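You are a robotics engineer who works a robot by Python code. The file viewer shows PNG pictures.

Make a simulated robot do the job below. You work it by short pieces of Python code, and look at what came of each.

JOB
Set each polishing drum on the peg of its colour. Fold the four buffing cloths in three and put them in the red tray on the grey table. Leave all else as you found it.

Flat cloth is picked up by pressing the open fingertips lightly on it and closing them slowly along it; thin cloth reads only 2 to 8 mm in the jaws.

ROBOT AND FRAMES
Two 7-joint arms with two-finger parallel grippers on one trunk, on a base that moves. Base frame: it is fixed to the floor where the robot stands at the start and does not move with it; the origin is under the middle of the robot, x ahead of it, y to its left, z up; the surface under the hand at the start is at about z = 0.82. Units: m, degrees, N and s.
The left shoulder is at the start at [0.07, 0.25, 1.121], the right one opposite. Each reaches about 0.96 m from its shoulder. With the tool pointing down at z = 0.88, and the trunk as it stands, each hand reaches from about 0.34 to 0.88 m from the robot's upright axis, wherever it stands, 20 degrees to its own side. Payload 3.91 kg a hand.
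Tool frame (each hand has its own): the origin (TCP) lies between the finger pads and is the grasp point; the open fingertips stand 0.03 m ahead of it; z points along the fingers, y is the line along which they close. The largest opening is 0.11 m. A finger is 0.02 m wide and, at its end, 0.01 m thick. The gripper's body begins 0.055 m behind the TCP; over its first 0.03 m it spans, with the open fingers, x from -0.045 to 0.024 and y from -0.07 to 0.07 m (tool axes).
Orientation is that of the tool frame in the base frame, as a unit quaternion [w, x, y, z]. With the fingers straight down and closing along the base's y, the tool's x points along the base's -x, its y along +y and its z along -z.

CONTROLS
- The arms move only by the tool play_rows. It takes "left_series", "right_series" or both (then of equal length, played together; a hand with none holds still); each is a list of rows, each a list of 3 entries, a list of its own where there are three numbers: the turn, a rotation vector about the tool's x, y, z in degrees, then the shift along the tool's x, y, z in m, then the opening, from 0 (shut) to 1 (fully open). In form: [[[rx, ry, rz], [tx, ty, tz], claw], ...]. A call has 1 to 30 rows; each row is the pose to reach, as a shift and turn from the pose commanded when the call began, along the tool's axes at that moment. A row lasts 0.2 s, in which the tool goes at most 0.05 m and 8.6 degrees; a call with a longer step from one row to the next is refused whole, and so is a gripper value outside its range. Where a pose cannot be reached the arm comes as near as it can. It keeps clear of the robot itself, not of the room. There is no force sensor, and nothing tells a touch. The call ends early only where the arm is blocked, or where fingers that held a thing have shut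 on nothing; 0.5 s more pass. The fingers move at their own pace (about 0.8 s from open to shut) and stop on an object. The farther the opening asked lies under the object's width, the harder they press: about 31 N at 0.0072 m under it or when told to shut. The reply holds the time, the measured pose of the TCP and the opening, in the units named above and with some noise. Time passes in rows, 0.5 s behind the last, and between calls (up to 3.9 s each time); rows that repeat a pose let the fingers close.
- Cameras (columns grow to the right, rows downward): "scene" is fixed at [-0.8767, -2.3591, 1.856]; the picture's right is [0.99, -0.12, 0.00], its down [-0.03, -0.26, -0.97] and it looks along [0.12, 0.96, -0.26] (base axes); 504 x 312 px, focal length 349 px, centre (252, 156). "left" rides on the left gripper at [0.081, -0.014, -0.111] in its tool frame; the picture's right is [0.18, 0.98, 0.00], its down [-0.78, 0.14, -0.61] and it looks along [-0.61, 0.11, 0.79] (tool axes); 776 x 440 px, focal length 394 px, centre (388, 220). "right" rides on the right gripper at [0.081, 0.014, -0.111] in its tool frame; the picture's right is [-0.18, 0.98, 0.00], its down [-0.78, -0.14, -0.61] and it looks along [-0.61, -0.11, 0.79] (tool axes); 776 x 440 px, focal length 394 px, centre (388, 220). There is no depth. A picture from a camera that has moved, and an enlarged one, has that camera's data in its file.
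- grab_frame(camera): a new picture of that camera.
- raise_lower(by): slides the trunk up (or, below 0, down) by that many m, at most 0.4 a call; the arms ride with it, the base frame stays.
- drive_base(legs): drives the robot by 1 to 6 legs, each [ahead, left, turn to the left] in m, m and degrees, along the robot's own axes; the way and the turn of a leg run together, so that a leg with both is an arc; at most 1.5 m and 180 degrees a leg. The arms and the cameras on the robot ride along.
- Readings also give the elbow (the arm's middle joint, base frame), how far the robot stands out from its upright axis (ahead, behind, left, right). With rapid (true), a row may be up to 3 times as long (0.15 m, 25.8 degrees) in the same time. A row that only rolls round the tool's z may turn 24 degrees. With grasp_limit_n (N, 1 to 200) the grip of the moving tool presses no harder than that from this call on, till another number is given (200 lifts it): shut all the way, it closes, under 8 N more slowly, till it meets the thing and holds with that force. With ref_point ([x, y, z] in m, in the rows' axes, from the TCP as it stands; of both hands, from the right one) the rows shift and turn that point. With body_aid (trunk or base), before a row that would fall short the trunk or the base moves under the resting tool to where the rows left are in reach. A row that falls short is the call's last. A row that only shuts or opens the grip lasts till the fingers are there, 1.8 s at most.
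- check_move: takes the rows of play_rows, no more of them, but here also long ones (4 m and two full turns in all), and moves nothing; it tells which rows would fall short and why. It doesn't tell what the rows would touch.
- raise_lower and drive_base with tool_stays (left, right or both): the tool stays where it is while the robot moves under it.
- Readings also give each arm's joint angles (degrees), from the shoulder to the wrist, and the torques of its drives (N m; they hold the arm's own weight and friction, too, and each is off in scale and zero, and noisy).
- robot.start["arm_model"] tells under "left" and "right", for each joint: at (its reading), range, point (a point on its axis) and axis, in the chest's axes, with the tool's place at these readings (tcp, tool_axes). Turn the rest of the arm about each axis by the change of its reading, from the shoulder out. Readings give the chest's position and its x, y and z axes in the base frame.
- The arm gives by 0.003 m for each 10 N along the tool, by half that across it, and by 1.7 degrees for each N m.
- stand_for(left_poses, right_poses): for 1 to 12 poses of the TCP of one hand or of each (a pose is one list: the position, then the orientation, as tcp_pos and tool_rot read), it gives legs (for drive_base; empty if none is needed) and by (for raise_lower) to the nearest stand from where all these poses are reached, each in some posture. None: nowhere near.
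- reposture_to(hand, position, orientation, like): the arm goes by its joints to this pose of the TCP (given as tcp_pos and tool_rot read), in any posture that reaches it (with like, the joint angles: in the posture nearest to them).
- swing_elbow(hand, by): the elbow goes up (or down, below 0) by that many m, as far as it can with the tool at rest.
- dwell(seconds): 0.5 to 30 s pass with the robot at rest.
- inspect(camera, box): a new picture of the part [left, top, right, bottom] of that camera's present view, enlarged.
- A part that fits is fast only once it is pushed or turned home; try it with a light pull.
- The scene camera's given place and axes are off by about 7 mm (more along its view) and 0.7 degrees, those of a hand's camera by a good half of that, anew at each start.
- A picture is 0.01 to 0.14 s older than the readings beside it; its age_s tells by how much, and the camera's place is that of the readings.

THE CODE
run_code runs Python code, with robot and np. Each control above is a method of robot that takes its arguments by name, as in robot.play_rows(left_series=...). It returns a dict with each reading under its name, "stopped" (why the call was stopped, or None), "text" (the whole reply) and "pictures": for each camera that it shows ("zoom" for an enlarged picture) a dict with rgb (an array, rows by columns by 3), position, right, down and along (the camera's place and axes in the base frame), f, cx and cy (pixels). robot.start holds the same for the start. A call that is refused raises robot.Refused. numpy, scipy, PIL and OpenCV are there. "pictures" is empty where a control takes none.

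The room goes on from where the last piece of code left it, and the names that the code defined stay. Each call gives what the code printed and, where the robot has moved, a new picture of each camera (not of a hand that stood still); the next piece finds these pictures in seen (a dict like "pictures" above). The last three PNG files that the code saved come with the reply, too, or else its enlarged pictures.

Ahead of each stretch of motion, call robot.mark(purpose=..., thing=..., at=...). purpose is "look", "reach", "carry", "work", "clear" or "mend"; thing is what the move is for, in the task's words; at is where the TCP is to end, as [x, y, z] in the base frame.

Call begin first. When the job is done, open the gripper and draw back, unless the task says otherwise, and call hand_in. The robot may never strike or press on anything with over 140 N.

Request:
begin()

```text
The code runs in /workdir/runs/start0.
t: 0.0
left_tcp_pos: [0.5682, -0.0152, 1.0225]
left_tool_rot: [-0.003, 0.0, 1.0, 0.002]
left_opening: 0.11
left_joint angles: [79.9, 10.8, -62.8, 91.0, 79.7, -115.2, 75.5]
left_joint torques: [25.54, 0.08, 9.13, 2.4, 0.15, -0.31, -0.25]
left_elbow: [0.4618, 0.307, 1.0611]
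right_tcp_pos: [0.3714, -0.4438, 1.0786]
right_tool_rot: [0.0, 0.001, 1.0, -0.002]
right_opening: 0.11
right_joint angles: [18.6, 105.9, -1.2, 126.4, -67.5, 95.0, -145.4]
right_joint torques: [9.4, 15.32, 5.82, -3.32, 0.08, 0.08, -0.11]
right_elbow: [0.054, -0.6352, 1.2311]
trunk travel left (down, up): [-0.556, 0.384]
robot x, y, heading: [-0.0001, -0.0002, -0.1]
stands out: [0.62, 0.29, 0.38, 0.72]
chest position: [0.0034, -0.0019, 1.121]
chest axes: [[1.0, 0.0, -0.0032], [0.0, 1.0, 0.0017], [0.0032, -0.0017, 1.0]]
at 0 s; pictures: scene, right, left
```

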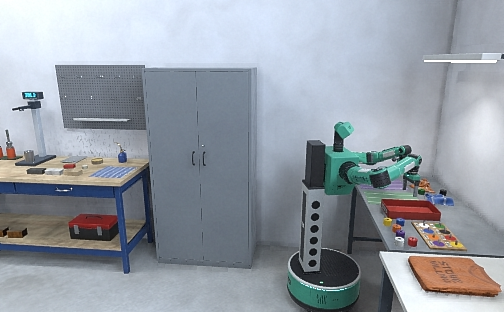

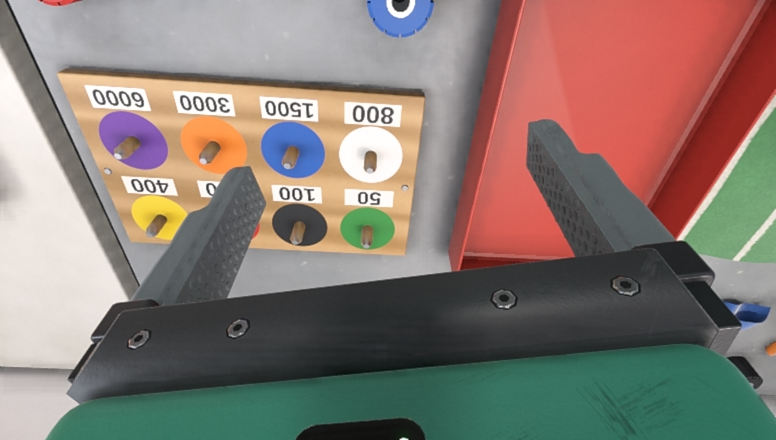

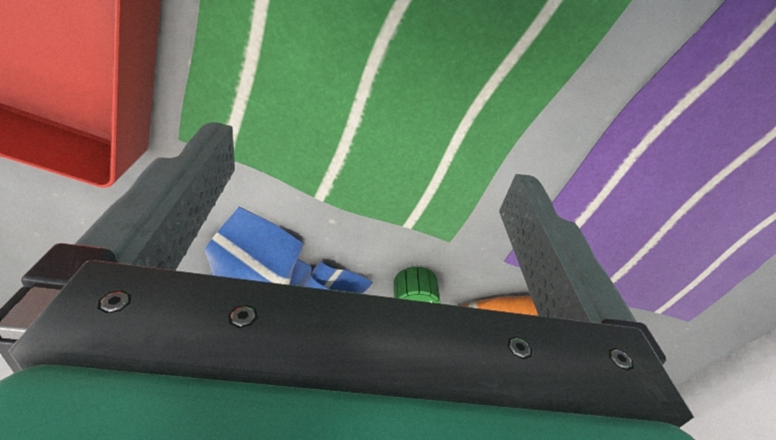

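```python
from PIL import Image
import json
print(robot.start.keys())
print(robot.start['arm_model'])
for k,v in robot.start['pictures'].items():
    print(k,{a:b for a,b in v.items() if a!='rgb'})
r=robot.inspect(camera='scene',box=[340,160,504,280])
print(r['text'])
r=robot.inspect(camera='scene',box=[370,170,464,230])
r=robot.inspect(camera='scene',box=[375,205,475,265])
```

```text
dict_keys(['stopped', 'text', 't', 'left_tcp_pos', 'left_tool_rot', 'left_opening', 'left_joint angles', 'left_joint torques', 'left_elbow', 'right_tcp_pos', 'right_tool_rot', 'right_opening', 'right_joint angles', 'right_joint torques', 'right_elbow', 'trunk travel left (down, up)', 'robot x, y, heading', 'stands out', 'chest position', 'chest axes', 'pictures', 'arm_model'])
{'left': {'at': [79.94, 10.77, -62.79, 90.96, 79.67, -115.19, 75.48], 'range': [[-66.0, 170.0], [-23.0, 147.0], [-147.0, 147.0], [2.0, 144.0], [-164.0, 164.0], [-115.0, 115.0], [-172.0, 172.0]], 'point': [[0.0664, 0.1763, 0.0002], [0.0664, 0.2519, 0.0001], [0.1826, 0.2743, -0.0202], [0.4584, 0.3091, -0.059], [0.5046, 0.2089, -0.0117], [0.5615, -0.0115, 0.0955], [0.5615, -0.0116, 0.0405]], 'axis': [[0.0, -1.0, 0.0017], [0.1716, 0.0017, 0.9852], [-0.9678, -0.1867, 0.1689], [-0.0684, -0.4508, -0.89], [-0.2261, 0.8759, -0.4263], [-0.9682, -0.2501, -0.0004], [-0.0006, 0.0007, 1.0]], 'slides': [False, False, False, False, False, False, False], 'tcp': [0.5616, -0.0116, -0.0945], 'tool_axes': [[-1.0, 0.0007, -0.0006], [0.0007, 1.0, -0.0007], [0.0006, -0.0007, -1.0]]}, 'right': {'at': [18.61, 105.89, -1.23, 126.38, -67.47, 95.03, -145.37], 'range': [[-66.0, 170.0], [-23.0, 147.0], [-147.0, 147.0], [2.0, 144.0], [-164.0, 164.0], [-115.0, 115.0], [-172.0, 172.0]], 'point': [[0.0664, -0.1725, 0.0008], [0.0664, -0.2481, 0.001],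 [0.0559, -0.3634, 0.0323], [0.0502, -0.6327, 0.1114], [0.1572, -0.5813, 0.1297], [0.3634, -0.4389, 0.152], [0.3637, -0.4392, 0.097]], 'axis': [[0.0, -1.0, 0.0017], [-0.9467, -0.0005, -0.3221], [-0.0882, -0.9613, 0.2609], [-0.2894, 0.2753, 0.9168], [0.8197, 0.5659, 0.0888], [-0.5675, 0.8233, -0.0085], [0.0058, -0.0063, -1.0]], 'slides': [False, False, False, False, False, False, False], 'tcp': [0.3645, -0.4401, -0.038], 'tool_axes': [[-1.0, 0.0009, -0.0058], [0.0009, 1.0, -0.0063], [0.0058, -0.0063, -1.0]]}}
scene {'position': array([-0.8767, -2.3591,  1.856 ]), 'right': array([ 0.9928, -0.1196,  0.    ]), 'down': array([-0.0312, -0.259 , -0.9654]), 'along': array([ 0.1155,  0.9584, -0.2609]), 'f': 349.0, 'cx': 252.0, 'cy': 156.0, 'age_s': 0.036}
right {'position': array([ 0.291 , -0.4291,  1.1893]), 'right': array([ 0.1792,  0.9838, -0.0029]), 'down': array([ 0.7753, -0.1394,  0.616 ]), 'along': array([ 0.6056, -0.1127, -0.7877]), 'f': 394.0, 'cx': 388.0, 'cy': 220.0, 'age_s': 0.025}
left {'position': array([ 0.4873, -0.0296,  1.1325]), 'right': array([-0.1776,  0.9841,  0.0035]), 'down': array([0.7787, 0.1384, 0.6119]), 'along': array([ 0.6017,  0.1114, -0.7909]), 'f': 394.0, 'cx': 388.0, 'cy': 220.0, 'age_s': 0.025}
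2.60 times; it has an f, cx and cy of its own
at 0 s; pictures: 002_zoom.png, 003_zoom.png, 004_zoom.png
```

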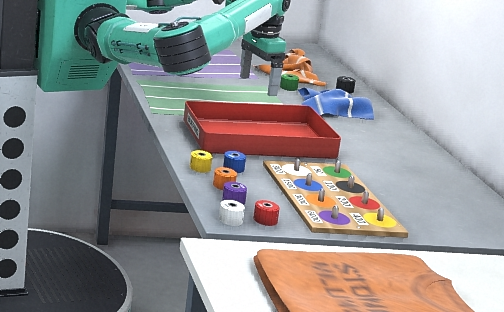

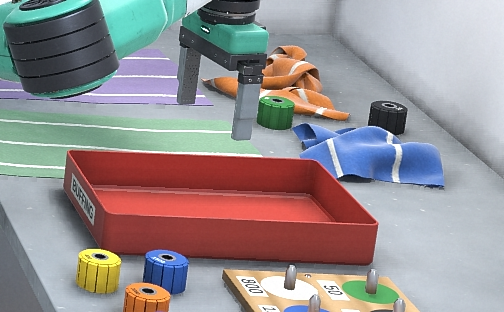

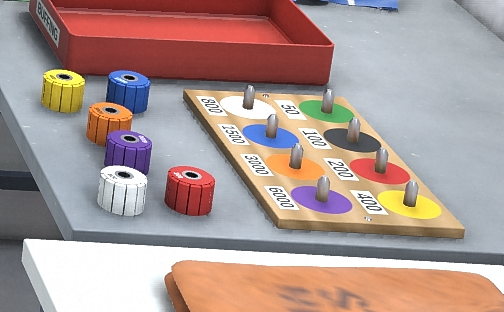

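```python
def Z(cam,box,name=None):
    r=robot.inspect(camera=cam,box=box)
    p=r['pictures']['zoom']
    return p
a=Z('scene',[0,120,160,220])
b=Z('scene',[70,150,154,202])
c=Z('scene',[390,165,460,215])
print(c['rgb'].shape,{a:b for a,b in c.items() if a!='rgb'})
```

```text
(312, 504, 3) {'position': array([-0.8767, -2.3591,  1.856 ]), 'right': array([ 0.9928, -0.1196,  0.    ]), 'down': array([-0.0312, -0.259 , -0.9654]), 'along': array([ 0.1155,  0.9584, -0.2609]), 'f': 2177.6, 'cx': -827.5, 'cy': -56.2, 'age_s': 0.036}
at 0 s; pictures: 005_zoom.png, 006_zoom.png, 007_zoom.png
```

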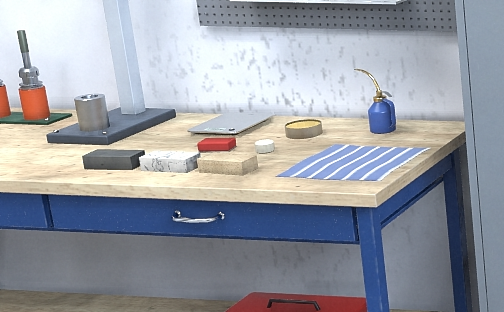

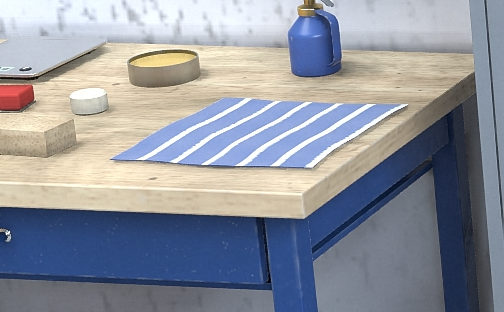

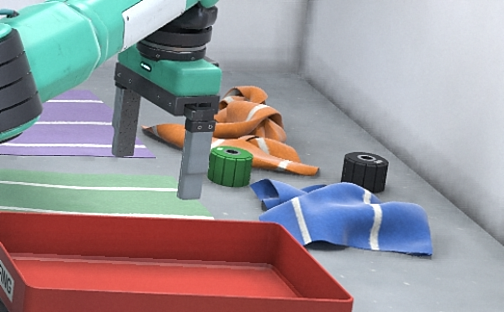

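```python
import cv2
from scipy.spatial.transform import Rotation as R
def ray(p,u,v):
    d=p['along']+p['right']*(u-p['cx'])/p['f']+p['down']*(v-p['cy'])/p['f']
    return np.array(p['position']),d/np.linalg.norm(d)
def hit(p,u,v,z=0.82):
    o,d=ray(p,u,v); t=(z-o[2])/d[2]; return o+t*d
def proj(p,X):
    d=np.array(X,float)-p['position']
    zz=d@p['along']
    return np.array([p['cx']+p['f']*(d@p['right'])/zz,p['cy']+p['f']*(d@p['down'])/zz])
def tri(obs):
    A=np.zeros((3,3));b=np.zeros(3)
    for p,u,v in obs:
        o,d=ray(p,u,v);M=np.eye(3)-np.outer(d,d);A+=M;b+=M@o
    X=np.linalg.solve(A,b)
    return X,[np.round(proj(p,X)-[u,v],1) for p,u,v in obs]
def ortho(p,x0,x1,y0,y1,z=0.82,s=1000):
    # top view: up = +x, left = +y
    H=int((x1-x0)*s);W=int((y1-y0)*s)
    xs=x1-(np.arange(H)+.5)/s; ys=y1-(np.arange(W)+.5)/s
    X,Y=np.meshgrid(xs,ys,indexing='ij')
    D=np.stack([X,Y,np.full_like(X,z)],-1)-p['position']
    zz=D@p['along']
    U=p['cx']+p['f']*(D@p['right'])/zz; V=p['cy']+p['f']*(D@p['down'])/zz
    U[zz<=0]=-10
    im=cv2.remap(np.ascontiguousarray(p['rgb']).astype(np.uint8),(U-0.5).astype(np.float32),(V-0.5).astype(np.float32),cv2.INTER_LINEAR)
    return im
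def grid(im,x0,x1,y0,y1,s=1000,step=0.05):
    im=im.copy()
    for x in np.arange(np.ceil(x0/step)*step,x1,step):
        r=int((x1-x)*s); ov=im.copy(); cv2.line(ov,(0,r),(im.shape[1],r),(255,255,0),1); im=cv2.addWeighted(ov,.35,im,.65,0); cv2.putText(im,'%.2f'%x,(2,r-2),0,0.4,(255,255,0),1)
    for y in np.arange(np.ceil(y0/step)*step,y1,step):
        c=int((y1-y)*s); ov=im.copy(); cv2.line(ov,(c,0),(c,im.shape[0]),(255,255,0),1); im=cv2.addWeighted(ov,.35,im,.65,0); cv2.putText(im,'%.2f'%y,(c+2,12),0,0.4,(255,255,0),1)
    return im
def save(im,name): Image.fromarray(im).save(name)
S=robot.start['pictures']
z1=Z('scene',[345,165,429,217]); z2=Z('scene',[395,165,479,217]); z3=Z('scene',[375,205,459,257]);
save(z1['rgb'],'z1.png')
box=(0.2,1.15,-0.85,0.8)
im=np.zeros_like(ortho(z1,*box,s=700))
for z in [Z('scene',[330,150,504,290]),z3,z2,z1]:
    o=ortho(z,*box,s=700); m=o.sum(-1)>0; im[m]=o[m]
save(grid(im,*box,s=700,step=0.1),'o.png')
box2=(0.2,1.0,-0.85,0.6)
im=np.maximum(ortho(S['left'],*box2,s=750)*0,0)
o1=ortho(S['left'],*box2,s=750);o2=ortho(S['right'],*box2,s=750)
w=int((0.6+0.2)*750)
o1[:,w:]=o2[:,w:]
save(grid(o1,*box2,s=750,step=0.1),'o2.png')
```

```text
at 0 s; pictures: z1.png, o.png, o2.png
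```

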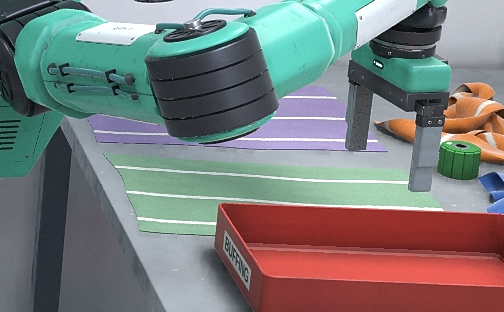

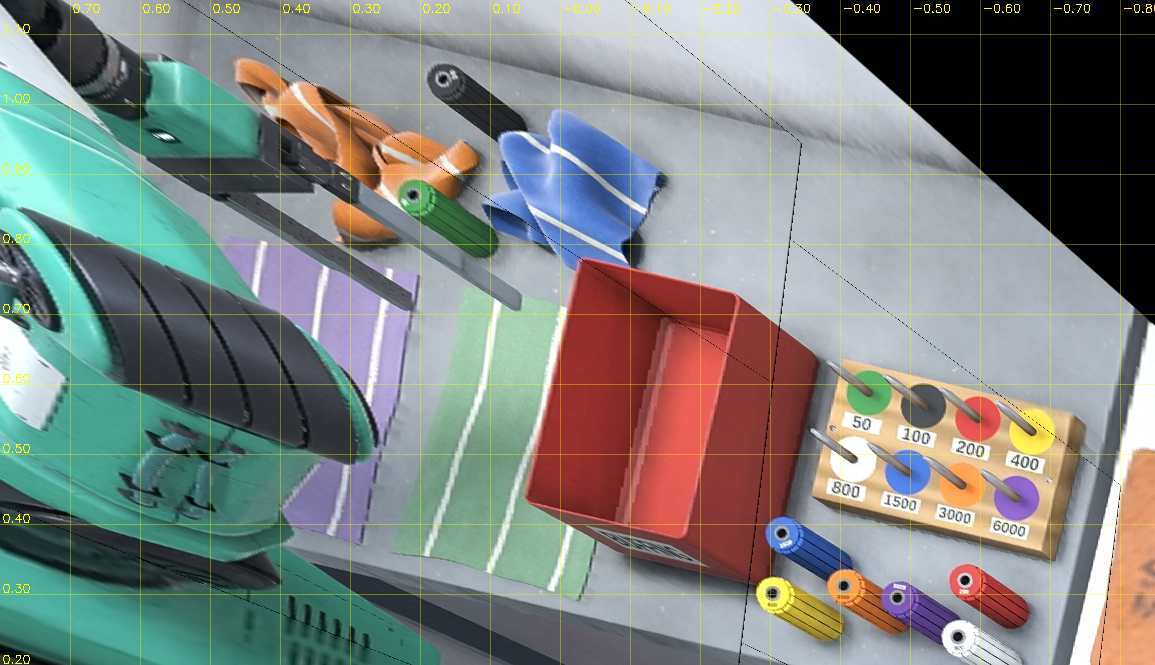

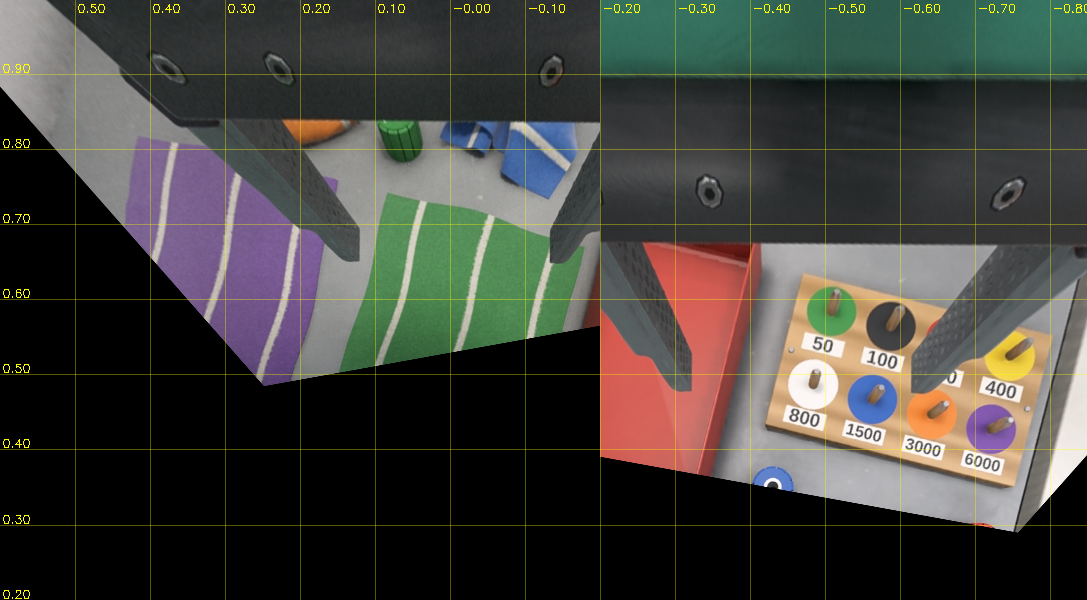

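```python
R0=robot.grab_frame(camera='right')['pictures']['right']
L0=robot.grab_frame(camera='left')['pictures']['left']
rz1=Z('right',[40,50,440,277])
rz2=Z('right',[320,0,450,74])
sz1=Z('scene',[378,210,430,242])
print({a:b for a,b in rz1.items() if a!='rgb'})
print({a:b for a,b in rz2.items() if a!='rgb'})
print({a:b for a,b in sz1.items() if a!='rgb'})
```

```text
{'position': array([ 0.291 , -0.4291,  1.1893]), 'right': array([ 0.1792,  0.9838, -0.0029]), 'down': array([ 0.7753, -0.1394,  0.616 ]), 'along': array([ 0.6056, -0.1127, -0.7877]), 'f': 763.7, 'cx': 674.9, 'cy': 329.5, 'age_s': 0.025}
{'position': array([ 0.291 , -0.4291,  1.1893]), 'right': array([ 0.1792,  0.9838, -0.0029]), 'down': array([ 0.7753, -0.1394,  0.616 ]), 'along': array([ 0.6056, -0.1127, -0.7877]), 'f': 2342.8, 'cx': 405.8, 'cy': 1308.1, 'age_s': 0.025}
{'position': array([-0.8767, -2.3591,  1.856 ]), 'right': array([ 0.9928, -0.1196,  0.    ]), 'down': array([-0.0312, -0.259 , -0.9654]), 'along': array([ 0.1155,  0.9584, -0.2609]), 'f': 3382.3, 'cx': -1221.2, 'cy': -522.5, 'age_s': 0.036}
at 0 s; pictures: 014_zoom.png, 015_zoom.png, 016_zoom.png
```

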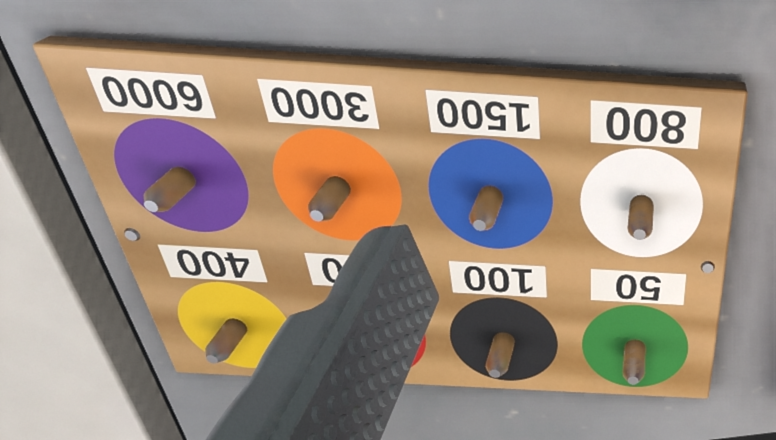

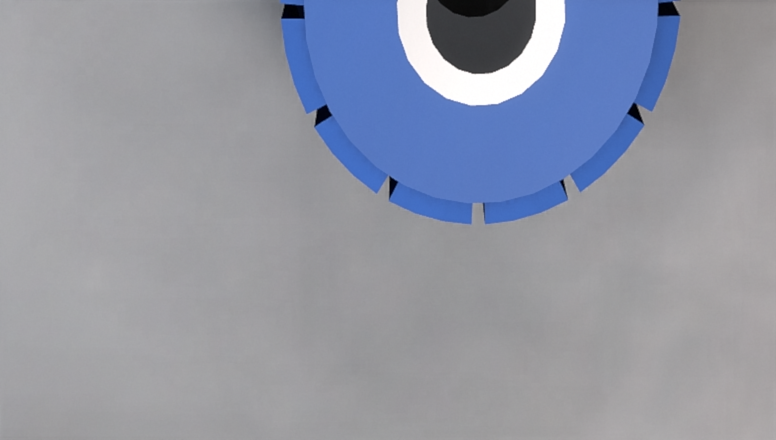

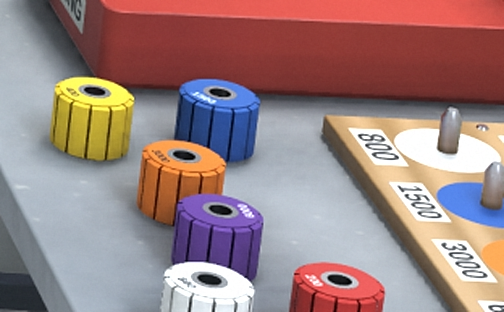

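```python
sz2=Z('scene',[409,216,469,253])
sz3=Z('scene',[378,214,430,250])
sz4=Z('scene',[408,172,460,206])
def up(p,k=2,name='u.png'):
    im=cv2.resize(p['rgb'],None,fx=k,fy=k,interpolation=cv2.INTER_CUBIC); save(im,name)
up(sz2,2,'a.png');up(sz3,2,'b.png');up(sz4,2,'c.png')
for p in (sz2,sz3,sz4): print(p['rgb'].shape,p['f'],p['cx'],p['cy'])
```

```text
(312, 504, 3) 2931.3 -1318.8 -503.4
(312, 504, 3) 3024.4 -1065.3 -502.7
(312, 504, 3) 3202.3 -1418.1 -146.8
at 0 s; pictures: a.png, b.png, c.png
```

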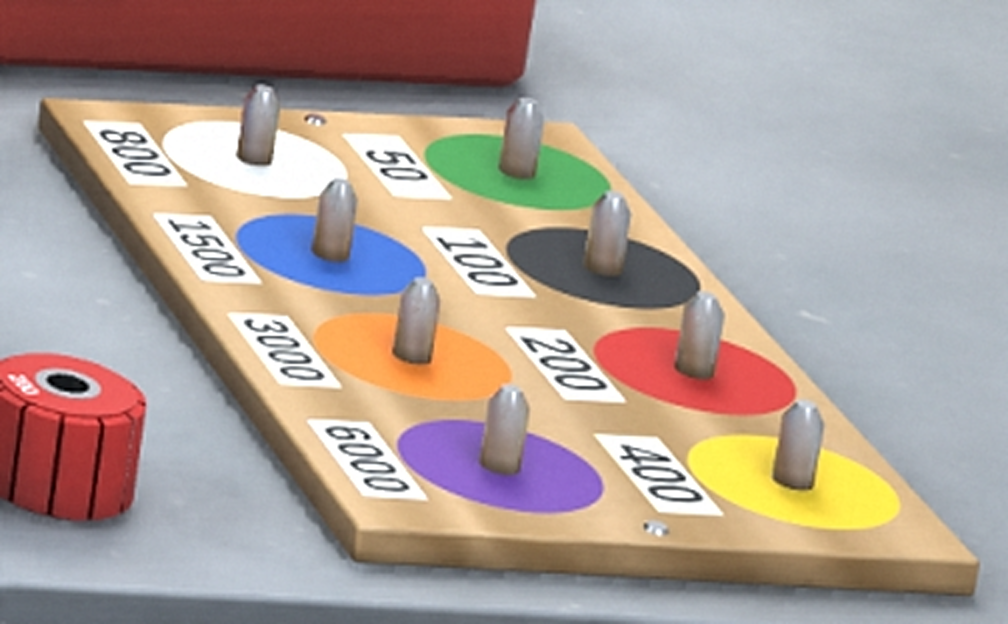

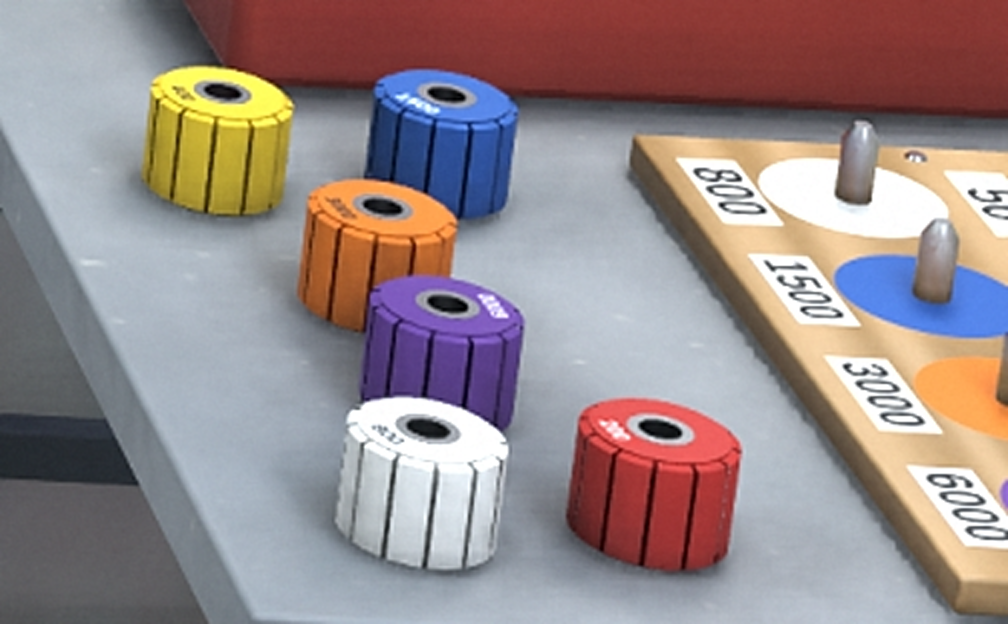

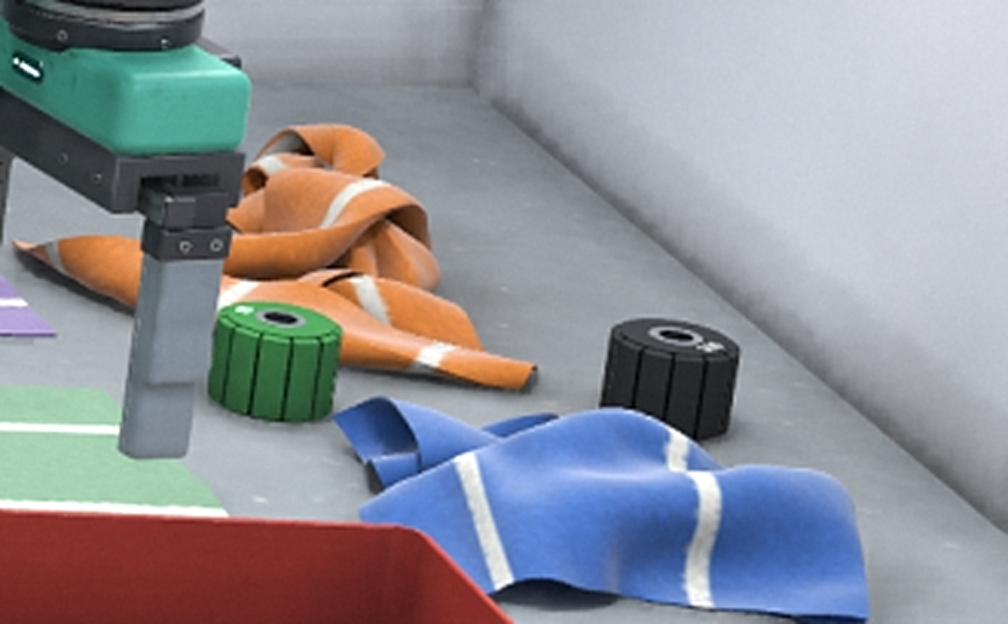

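```python
from scipy.optimize import least_squares
def adj(p,rv,dp=np.zeros(3)):
    q=dict(p);M=R.from_rotvec(rv).as_matrix()
    for k in('right','down','along'): q[k]=M@p[k]
    q['position']=p['position']+dp
    return q
h=0.5
pts={
'c800':([(sz2,43*h,99*h),(rz1,746,90)],'b'),
'c6000':([(sz2,358*h,530*h),(rz1,34,44)],'b'),
'c50':([(sz2,577*h,124*h),(rz1,707,398)],'b'),
'c400':([(sz2,978*h,562*h),(rz1,176,373)],'b'),
'white':([(sz2,262*h,87*h),(rz1,640,234)],'p'),
'blue':([(sz2,339*h,183*h),(rz1,477,224)],'p'),
'orange':([(sz2,421*h,281*h),(rz1,316,215)],'p'),
'purple':([(sz2,510*h,389*h),(rz1,151,206)],'p'),
'green':([(sz2,526*h,100*h),(rz1,634,380)],'p'),
'black':([(sz2,612*h,195*h),(rz1,494,373)],'p'),
'yellow':([(sz2,806*h,405*h),(rz1,211,357)],'p'),
'dblue':([(sz3,446*h,94*h),(rz2,481,12)],'d'),
'purplecorner':([(sz4,56*h,335*h),(L0,504,262)],'t'),
'dgreen':([(sz4,281*h,318*h),(L0,418,299)],'x'),
}
names=[n for n in pts if pts[n][1]!='x']
def res(x):
    rv,dp,zt,zb,zp,zd=x[:3],x[3:6],x[6],x[7],x[8],x[9]
    out=list(rv/np.radians(0.7))+list(dp/0.007)+[(zt-0.82)/0.003,(zb-zt-0.012)/0.003]
    for i,n in enumerate(names):
        obs,k=pts[n]
        X=np.r_[x[10+2*i:12+2*i],{'b':zb,'p':zp,'d':zd,'t':zt+0.001}[k]]
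        for j,(p,u,v) in enumerate(obs):
            q=adj(p,rv,dp) if j==0 else p
            out+=list((proj(q,X)-[u,v])/(2 if n!='purplecorner' else 4))
    return np.array(out)
x0=np.r_[np.zeros(6),0.82,0.832,0.86,0.86,np.concatenate([hit(pts[n][0][1][0],*pts[n][0][1][1:],z=0.84)[:2] for n in names])]
sol=least_squares(res,x0);x=sol.x
print(np.degrees(x[:3]),x[3:10]);print(np.round(sol.fun,1))
for i,n in enumerate(names): print(n,np.round(x[10+2*i:12+2*i],4))
SRV,SDP=x[:3].copy(),x[3:6].copy()
def SC(p): return adj(p,SRV,SDP)
for n,(p,u,v) in dict(yellow=(sz3,222,91),blue=(sz3,446,94),orange=(sz3,382,206),purple=(sz3,448,303),white=(sz3,427,429),red=(sz3,661,430),green=(sz4,281,318),black=(sz4,675,336)).items():
    print('drum',n,np.round(hit(SC(p),u/2,v/2,x[9]),4))
```

```text
[-0.12477059  0.19222359 -0.61469665] [-1.04366817e-03 -8.39523878e-04  1.95804355e-03  8.22351582e-01
  8.36347487e-01  8.66916124e-01  8.63429009e-01]
[-0.2  0.3 -0.9 -0.1 -0.1  0.3  0.8  0.7 -0.5  0.1 -0.1  0.3 -0.5 -0.4
 -0.3  0.5  0.   0.1  0.  -0.   0.5  0.3  0.4 -0.9  0.2  0.1  0.1 -0.2
  0.1 -0.1  0.  -0.1 -0.   0.1  0.  -0.  -0.1 -0.1 -0.   0.1  0.3 -0.1
  0.1 -0.3  0.4 -0.1  0.1 -0.4 -0.3 -0.  -0.2  0.4 -0.1  0.  -0.   0.
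 -0.1  0.3  0.   0.2]
c800 [ 0.4277 -0.4211]
c6000 [ 0.3489 -0.7377]
c50 [ 0.6199 -0.4694]
c400 [ 0.5402 -0.7866]
white [ 0.4774 -0.4812]
blue [ 0.458  -0.5578]
orange [ 0.4396 -0.6324]
purple [ 0.4212 -0.7077]
green [ 0.57   -0.5043]
black [ 0.5508 -0.5804]
yellow [ 0.513  -0.7315]
dblue [ 0.3437 -0.4302]
purplecorner [0.7582 0.1483]
drum yellow [ 0.2623 -0.4167  0.8634]
drum blue [ 0.3438 -0.4305  0.8634]
drum orange [ 0.2719 -0.5132  0.8634]
drum purple [ 0.2557 -0.5854  0.8634]
drum white [ 0.2011 -0.6677  0.8634]
drum red [ 0.2777 -0.6789  0.8634]
drum green [0.8046 0.0588 0.8634]
drum black [0.9593 0.0152 0.8634]
at 0 s; pictures: none, as the robot has not moved
```

```python
TH=np.radians(-14.0)
U=np.array([np.cos(TH),np.sin(TH),0]);W=np.array([-np.sin(TH),np.cos(TH),0]);EZ=np.array([0,0,1.])
def T(u,w,z): return u*U+w*W+z*EZ
def uw(X): X=np.array(X,float); return np.array([X[:2]@U[:2],X[:2]@W[:2]]+list(X[2:]))
def orthoT(p,u0,u1,w0,w1,z=0.823,s=1000):
    H=int((u1-u0)*s);Wd=int((w1-w0)*s)
    us=u1-(np.arange(H)+.5)/s; ws=w1-(np.arange(Wd)+.5)/s
    A,B=np.meshgrid(us,ws,indexing='ij')
    D=A[...,None]*U+B[...,None]*W+z*EZ-p['position']
    zz=D@p['along']
    Uu=p['cx']+p['f']*(D@p['right'])/zz; V=p['cy']+p['f']*(D@p['down'])/zz
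    Uu[zz<=0]=-10
    return cv2.remap(np.ascontiguousarray(p['rgb']).astype(np.uint8),(Uu-0.5).astype(np.float32),(V-0.5).astype(np.float32),cv2.INTER_LINEAR)
def sceneT(box,s=700,z=0.823,boxes=None):
    im=None
    for b in boxes or [[330,150,504,290],[375,205,459,257],[395,165,479,217],[345,165,429,217]]:
        o=orthoT(SC(Z('scene',b)),*box,s=s,z=z)
        if im is None: im=o
        else:
            m=cv2.erode((o.sum(-1)>0).astype(np.uint8),np.ones((5,5)))>0; im[m]=o[m]
    return im
box=(0.15,1.15,-0.8,1.0)
save(grid(sceneT(box),*box,s=700,step=0.1),'o.png')
box2=(0.3,1.0,-0.8,0.7)
o1=orthoT(L0,*box2,s=750);o2=orthoT(R0,*box2,s=750)
w=int((0.7+0.07)*750)
o1[:,w:]=o2[:,w:]
save(grid(o1,*box2,s=750,step=0.1),'o2.png')
up(Z('scene',[270,110,504,312]),2,'a.png')
```

```text
at 0 s; pictures: o.png, o2.png, a.png
```

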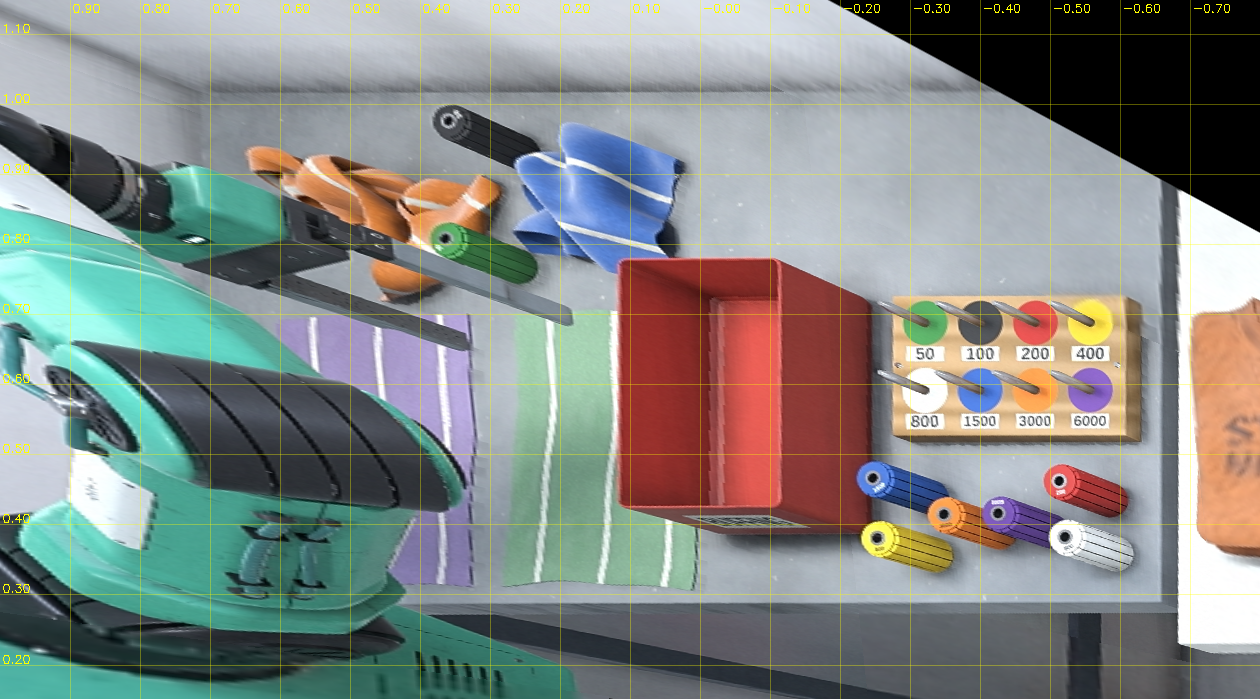

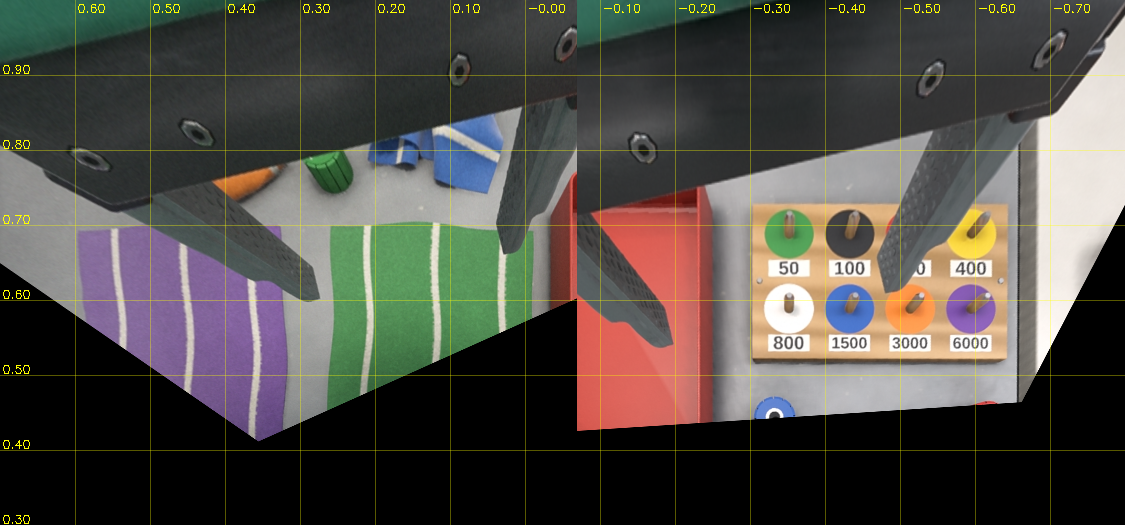

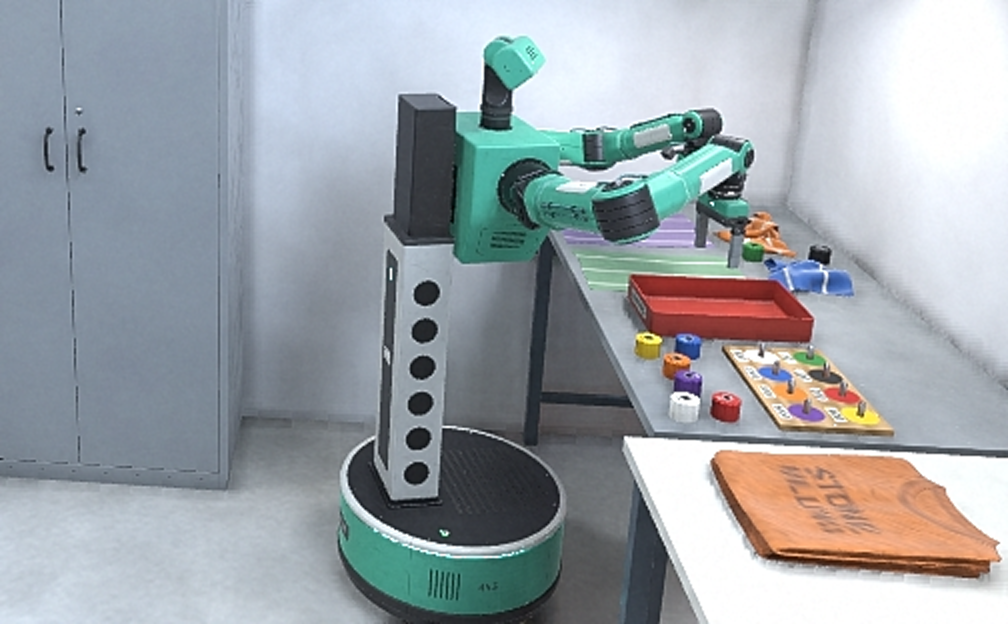

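```python
from scipy.spatial.transform import Slerp
def q2R(q): return R.from_quat([q[1],q[2],q[3],q[0]])
def R2q(r): q=r.as_quat(); return [float(q[3]),float(q[0]),float(q[1]),float(q[2])]
RD=q2R([0,0,1,0])
def Yaw(y,pitch=0,roll=0):
    # pitch>0: fingers lean forward (away from the camera side); roll about the forward axis
    return R.from_euler('z',y,degrees=True)*R.from_euler('y',-pitch,degrees=True)*R.from_euler('x',roll,degrees=True)*RD
last=dict(robot.start)
cmd={h:[np.array(last[h+'_tcp_pos']),q2R(last[h+'_tool_rot']),1.0] for h in('left','right')}
def meas(h,r=None):
    r=r or last; return np.array(r[h+'_tcp_pos']),q2R(r[h+'_tool_rot'])
def resync(h):
    p,r=meas(h); cmd[h][0]=p; cmd[h][1]=r
def P(pos,rot,op): return [np.array(pos,float),rot,float(op)]
def lin(a,b,n=None,v=0.045,w=8.0):
    ang=np.degrees((a[1].inv()*b[1]).magnitude())
    n=n or max(1,int(np.ceil(max(np.linalg.norm(b[0]-a[0])/v,ang/w))))
    rv=(a[1].inv()*b[1]).as_rotvec()
    return [[a[0]+(b[0]-a[0])*t,a[1]*R.from_rotvec(rv*t),a[2]+(b[2]-a[2])*t] for t in np.arange(1,n+1)/n]
def curve(keys,n=None,v=0.045,w=8.0,rad=0.04,ease=True):
    # polyline with rounded corners, evenly timed
    def mix(a,b,t): return [a[0]+(b[0]-a[0])*t,a[1]*R.from_rotvec((a[1].inv()*b[1]).as_rotvec()*t),a[2]+(b[2]-a[2])*t]
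    dense=[keys[0]];cur=keys[0]
    for i in range(1,len(keys)):
        if i<len(keys)-1:
            la=np.linalg.norm(keys[i][0]-keys[i-1][0])+1e-9;lb=np.linalg.norm(keys[i+1][0]-keys[i][0])+1e-9
            A=mix(keys[i],keys[i-1],min(.5,rad/la));B=mix(keys[i],keys[i+1],min(.5,rad/lb))
            dense+=[mix(cur,A,t) for t in np.arange(1,21)/20]
            dense+=[mix(mix(A,keys[i],t),mix(keys[i],B,t),t) for t in np.arange(1,13)/12]
            cur=B
        else: dense+=[mix(cur,keys[i],t) for t in np.arange(1,21)/20]
    c=np.r_[0,np.cumsum([max(np.linalg.norm(b[0]-a[0])/v,np.degrees((a[1].inv()*b[1]).magnitude())/w,1e-6) for a,b in zip(dense,dense[1:])])]
    nn=n or int(np.ceil(c[-1]+(1 if ease else 0)))
    wts=np.ones(nn)
    if ease and nn>2: wts[0]=.55;wts[-1]=.45
    ss=np.cumsum(wts)/wts.sum()*c[-1]
    out=[]
    for s in ss:
        j=min(max(np.searchsorted(c,s),1),len(c)-1)
        out.append(mix(dense[j-1],dense[j],min(1,(s-c[j-1])/(c[j]-c[j-1]))))
    return out
def rows(base,seq):
    return [[[float(a) for a in np.degrees((base[1].inv()*r).as_rotvec())],[float(a) for a in base[1].inv().apply(p-base[0])],float(np.clip(o,0,1))] for p,r,o in seq]
def status(hs=('left','right')):
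    for h in hs:
        p,r=meas(h)
        print(h,'pos',np.round(p,4),'uw',np.round(uw(p),4),'err mm',np.round((p-cmd[h][0])*1e3,1),'rot err',np.round(np.degrees((r*cmd[h][1].inv()).as_rotvec()),2),'open',last[h+'_opening'],'q',last[h+'_joint angles'],'elb',last[h+'_elbow'])
def play(left=None,right=None,quiet=False,**kw):
    global last
    seqs={h:list(s) for h,s in(('left',left),('right',right)) if s}
    n=max(len(s) for s in seqs.values())
    for s in seqs.values(): s+= [s[-1]]*(n-len(s))
    k=int(np.ceil(n/30)); m=int(np.ceil(n/k))
    for i in range(0,n,m):
        a={h+'_series':rows(cmd[h],s[i:i+m]) for h,s in seqs.items()}
        r=robot.play_rows(**a,**kw); last=r
        for h,s in seqs.items(): cmd[h]=list(s[i:i+m][-1])
        if r['stopped'] or 'short' in r['text']:
            print('STOPPED',r['text']); 
            for h in seqs: resync(h)
            return False
    if not quiet: status(seqs.keys())
    return True
def check(left=None,right=None):
    a={h+'_series':rows(cmd[h],s) for h,s in(('left',left),('right',right)) if s}
    print(robot.check_move(**a)['text'])
def mark(p,t,at): robot.mark(purpose=p,thing=t,at=[round(float(a),3) for a in at])
def grab(c): return robot.grab_frame(camera=c)['pictures'][c]
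drums=dict(yellow=(0.2623,-0.4167),blue=(0.3438,-0.4305),orange=(0.2719,-0.5132),purple=(0.2557,-0.5854),white=(0.2011,-0.6677),red=(0.2777,-0.6789),green=(0.8046,0.0588),black=(0.9593,0.0152))
pegs=dict(white=(0.4774,-0.4812),blue=(0.458,-0.5578),orange=(0.4396,-0.6324),purple=(0.4212,-0.7077),green=(0.57,-0.5043),black=(0.5508,-0.5804),red=(0.532,-0.656),yellow=(0.513,-0.7315))
for y in(-55,25):
    print(y);check(right=[P([*drums['yellow'],0.96],Yaw(y),.65),P([*drums['yellow'],0.864],Yaw(y),.65),P([*pegs['yellow'],0.93],Yaw(y),.65),P([*drums['white'],0.864],Yaw(y),.65),P([*pegs['white'],0.88],Yaw(y),.65)])
for uv in[(240,415),(525,445)]:
    p=SC(Z('scene',[270,110,504,312])); print(p['rgb'].shape)
    print(uw(hit(p,uv[0]/2,uv[1]/2,0)))
```

```text
-55
right hand would fall short: row 1, 2 (row 1: joint 4 at its end (1 is at the shoulder); short by 0.032 m and 10.0 degrees; another posture of the arm reaches the last pose; with body_aid the robot looks for a place from which the rows are in reach)
25
right hand would fall short: row 1, 2, 3, 4, 5 (row 1: joint 4 at its end (1 is at the shoulder); short by 0.032 m and 5.0 degrees; another posture of the arm reaches the last pose; with body_aid the robot looks for a place from which the rows are in reach)
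(312, 504, 3)
[-0.6240443   0.76592364  0.        ]
(312, 504, 3)
[0.30781894 0.67591726 0.        ]
at 0 s; pictures: scene, 027_zoom.png, 028_zoom.png
```

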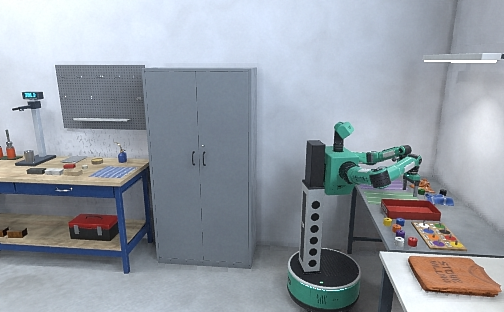

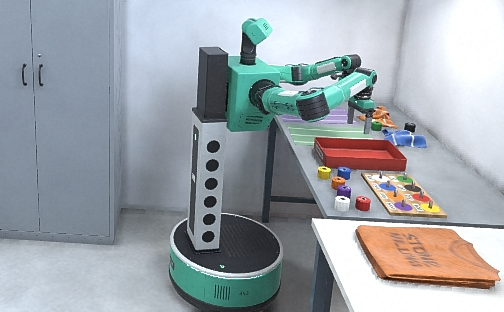

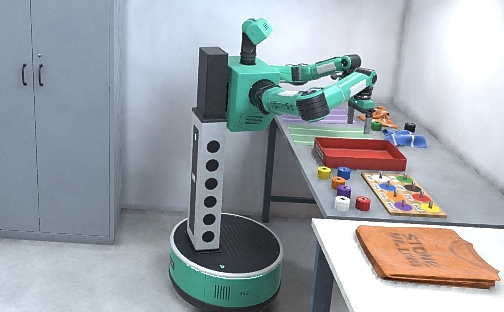

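```python
mark('reach','yellow polishing drum',[*drums['yellow'],0.864])
last=robot.raise_lower(by=0.13)
print(last['text'])
resync('left');resync('right')
R1=grab('right');L1=grab('left')
y=-55
check(right=[P([*drums['yellow'],0.98],Yaw(y),.65),P([*drums['yellow'],0.864],Yaw(y),.65),P([*pegs['yellow'],0.93],Yaw(y),.65),P([*drums['white'],0.864],Yaw(y),.65),P([*pegs['white'],0.88],Yaw(y),.65)])
check(right=[P([*drums['yellow'],0.94],Yaw(y),.65),P([*drums['yellow'],0.864],Yaw(y),.65)])
```

```text
t: 2.2
left_tcp_pos: [0.5693, -0.0156, 1.1522]
left_tool_rot: [-0.004, 0.0, 1.0, 0.002]
left_opening: 0.11
left_joint angles: [79.8, 10.7, -62.7, 90.9, 79.5, -115.3, 75.4]
left_joint torques: [25.83, -0.68, 9.13, 2.53, 0.23, -0.44, -0.14]
left_elbow: [0.4619, 0.3071, 1.1911]
right_tcp_pos: [0.3725, -0.4441, 1.208]
right_tool_rot: [-0.001, 0.0, 1.0, -0.001]
right_opening: 0.11
right_joint angles: [18.4, 105.7, -1.3, 126.4, -67.6, 95.0, -145.3]
right_joint torques: [10.08, 15.68, 6.56, -2.97, 0.19, 0.13, -0.13]
right_elbow: [0.0551, -0.6351, 1.3609]
trunk travel left (down, up): [-0.686, 0.254]
robot x, y, heading: [-0.0001, -0.0002, -0.1]
stands out: [0.62, 0.29, 0.38, 0.72]
chest position: [0.0045, -0.0025, 1.2517]
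chest axes: [[1.0, 0.0, -0.0035], [0.0, 1.0, 0.0019], [0.0035, -0.0019, 1.0]]
right hand would fall short: row 1, 2 (row 1: joint 4 at its end (1 is at the shoulder); short by 0.06 m and 13.0 degrees; another posture of the arm reaches the last pose; with body_aid the robot looks for a place from which the rows are in reach)
every row is in reach
at 2 s; pictures: scene, right, left
```

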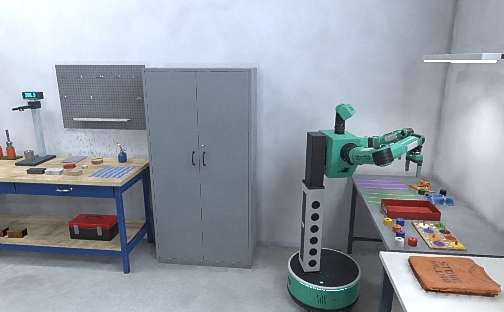

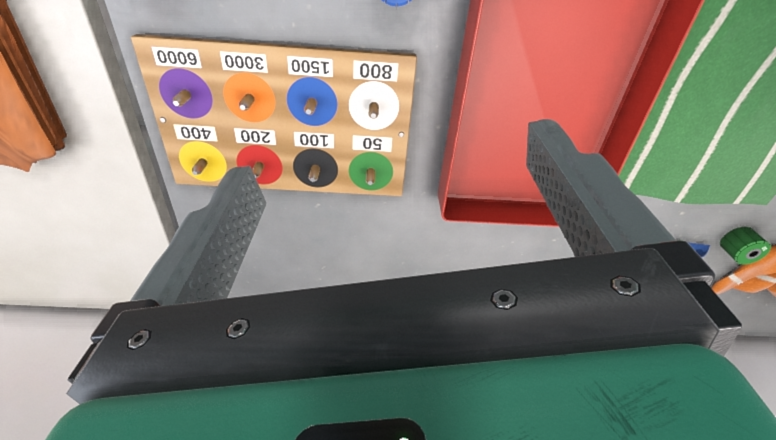

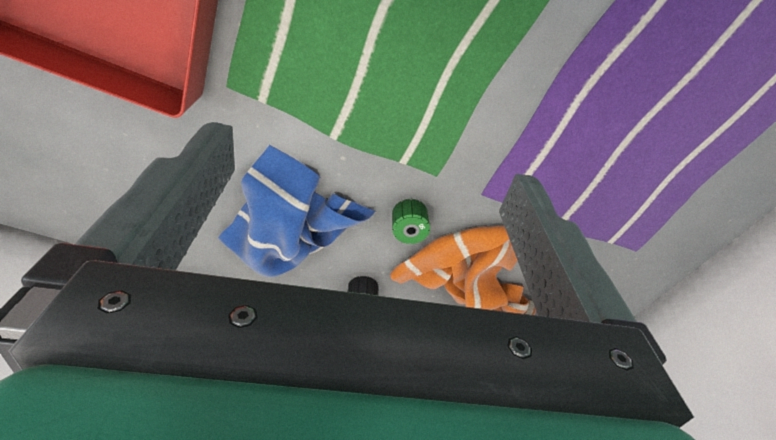

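```python
from scipy.ndimage import map_coordinates, gaussian_filter1d
def projN(p,X):
    D=X-p['position'];zz=D@p['along']
    return np.stack([p['cx']+p['f']*(D@p['right'])/zz,p['cy']+p['f']*(D@p['down'])/zz],-1)
def zoom_at(cam,full,X,half):
    c=proj(full,X);d=(np.array(X)-full['position'])@full['along'];hh=half*full['f']/d
    Hh,Ww=full['rgb'].shape[:2]
    b=[max(0,c[0]-hh*1.5),max(0,c[1]-hh),min(Ww,c[0]+hh*1.5),min(Hh,c[1]+hh)]
    return Z(cam,[int(round(a)) for a in b])
def fitcirc(p,c,z,r,span=0.004,it=3,fixr=False,n=72):
    c=np.array(c[:2],float);img=p['rgb'].astype(float);H_,W_=img.shape[:2]
    for k in range(it):
        th=np.arange(n)*2*np.pi/n;rs=r+np.linspace(-span,span,61)
        X=np.stack([c[0]+np.cos(th)[:,None]*rs,c[1]+np.sin(th)[:,None]*rs,np.full((n,61),z)],-1)
        uv=projN(p,X)-0.5
        ok=(uv[...,0].min(1)>0)&(uv[...,0].max(1)<W_-1)&(uv[...,1].min(1)>0)&(uv[...,1].max(1)<H_-1)
        I=np.stack([map_coordinates(img[...,j],[uv[...,1],uv[...,0]],order=1) for j in range(3)],-1)
        g=np.linalg.norm(gaussian_filter1d(I,1.5,axis=1,order=1),axis=-1)
        j=g[:,2:-2].argmax(1)+2;i=np.arange(n)
        dj=0.5*(g[i,j-1]-g[i,j+1])/(g[i,j-1]-2*g[i,j]+g[i,j+1]-1e-9)
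        rr=rs[j]+np.clip(dj,-1,1)*(rs[1]-rs[0]);Q=(c+np.c_[np.cos(th),np.sin(th)]*rr[:,None])[ok]
        if len(Q)<12: return None
        s=least_squares(lambda x:np.linalg.norm(Q-x[:2],axis=1)-(r if fixr else x[2]),[*c,r],loss='cauchy',f_scale=0.0003)
        c=s.x[:2]; r=r if fixr else s.x[2]; span=max(span*0.6,0.0012)
    inl=(np.abs(s.fun)<0.0004).sum()/n
    return c,r,inl
views=[]
def board_view(full=None,cam='right'):
    full=full or grab(cam);out={}
    for n,c in pegs.items():
        uv=proj(full,[*c,0.8365])
        if not(10<uv[0]<766 and 10<uv[1]<300): continue
        zp=zoom_at(cam,full,[*c,0.8365],0.045)
        f=fitcirc(zp,c,0.8365,0.0315,span=0.007,it=4)
        if f: 
            print(n,np.round(f[0],4),round(f[1],4),round(f[2],2))
            if f[2]>0.5: out[n]=(proj(full,[*f[0],0.8365]),f[1])
    views.append((full,out,meas(cam)))
o={}
for n,c in pegs.items():
    f=fitcirc(rz1,c,0.8365,0.0315,span=0.007,it=4); print(n,np.round(f[0],4),round(f[1],4),round(f[2],2))
    if f[2]>0.5:o[n]=(proj(R0,[*f[0],0.8365]),f[1])
views.append((R0,o,meas('right',robot.start)))
board_view(R1)
lz1=Z('left',[200,130,400,290]);lz2=Z('left',[370,190,560,320])
mark('reach','blue polishing drum',[*drums['blue'],0.864])
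YD=-55
play(right=curve([cmd['right'],P([*drums['blue'],0.95],Yaw(YD),0.66)]))
R2=grab('right');board_view(R2)
save(lz1['rgb'],'a.png');save(lz2['rgb'],'b.png')
```

```text
white [ 0.4786 -0.4819] 0.0318 0.99
blue [ 0.4596 -0.5574] 0.0316 0.97
orange [ 0.4407 -0.6329] 0.0318 0.86
purple [ 0.4216 -0.7085] 0.0317 0.96
green [ 0.5716 -0.5054] 0.0316 0.99
black [ 0.5527 -0.5809] 0.0316 0.96
red [ 0.5338 -0.6573] 0.0321 0.32
yellow [ 0.5148 -0.7323] 0.0319 0.68
white [ 0.4791 -0.4823] 0.0318 1.0
blue [ 0.4601 -0.5578] 0.0317 1.0
orange [ 0.4411 -0.6333] 0.0318 0.99
purple [ 0.4221 -0.7089] 0.0317 1.0
green [ 0.5721 -0.5057] 0.0317 1.0
black [ 0.5532 -0.5812] 0.0317 1.0
red [ 0.5342 -0.6568] 0.0317 0.86
yellow [ 0.5152 -0.7326] 0.0318 0.93
right pos [ 0.3422 -0.4292  0.9526] uw [ 0.4359 -0.3337  0.9526] err mm [-1.6  1.3  2.6] rot err [ 0.1  -0.05 -0.03] open 0.072 q [11.2, 96.8, -36.2, 133.9, -103.0, 67.3, -81.3] elb [0.0791, -0.6489, 1.29]
white [ 0.4788 -0.4825] 0.0336 0.53
blue [ 0.458  -0.5591] 0.0316 0.47
green [ 0.5715 -0.5002] 0.0346 0.35
at 5 s; pictures: scene, right, a.png, b.png
```

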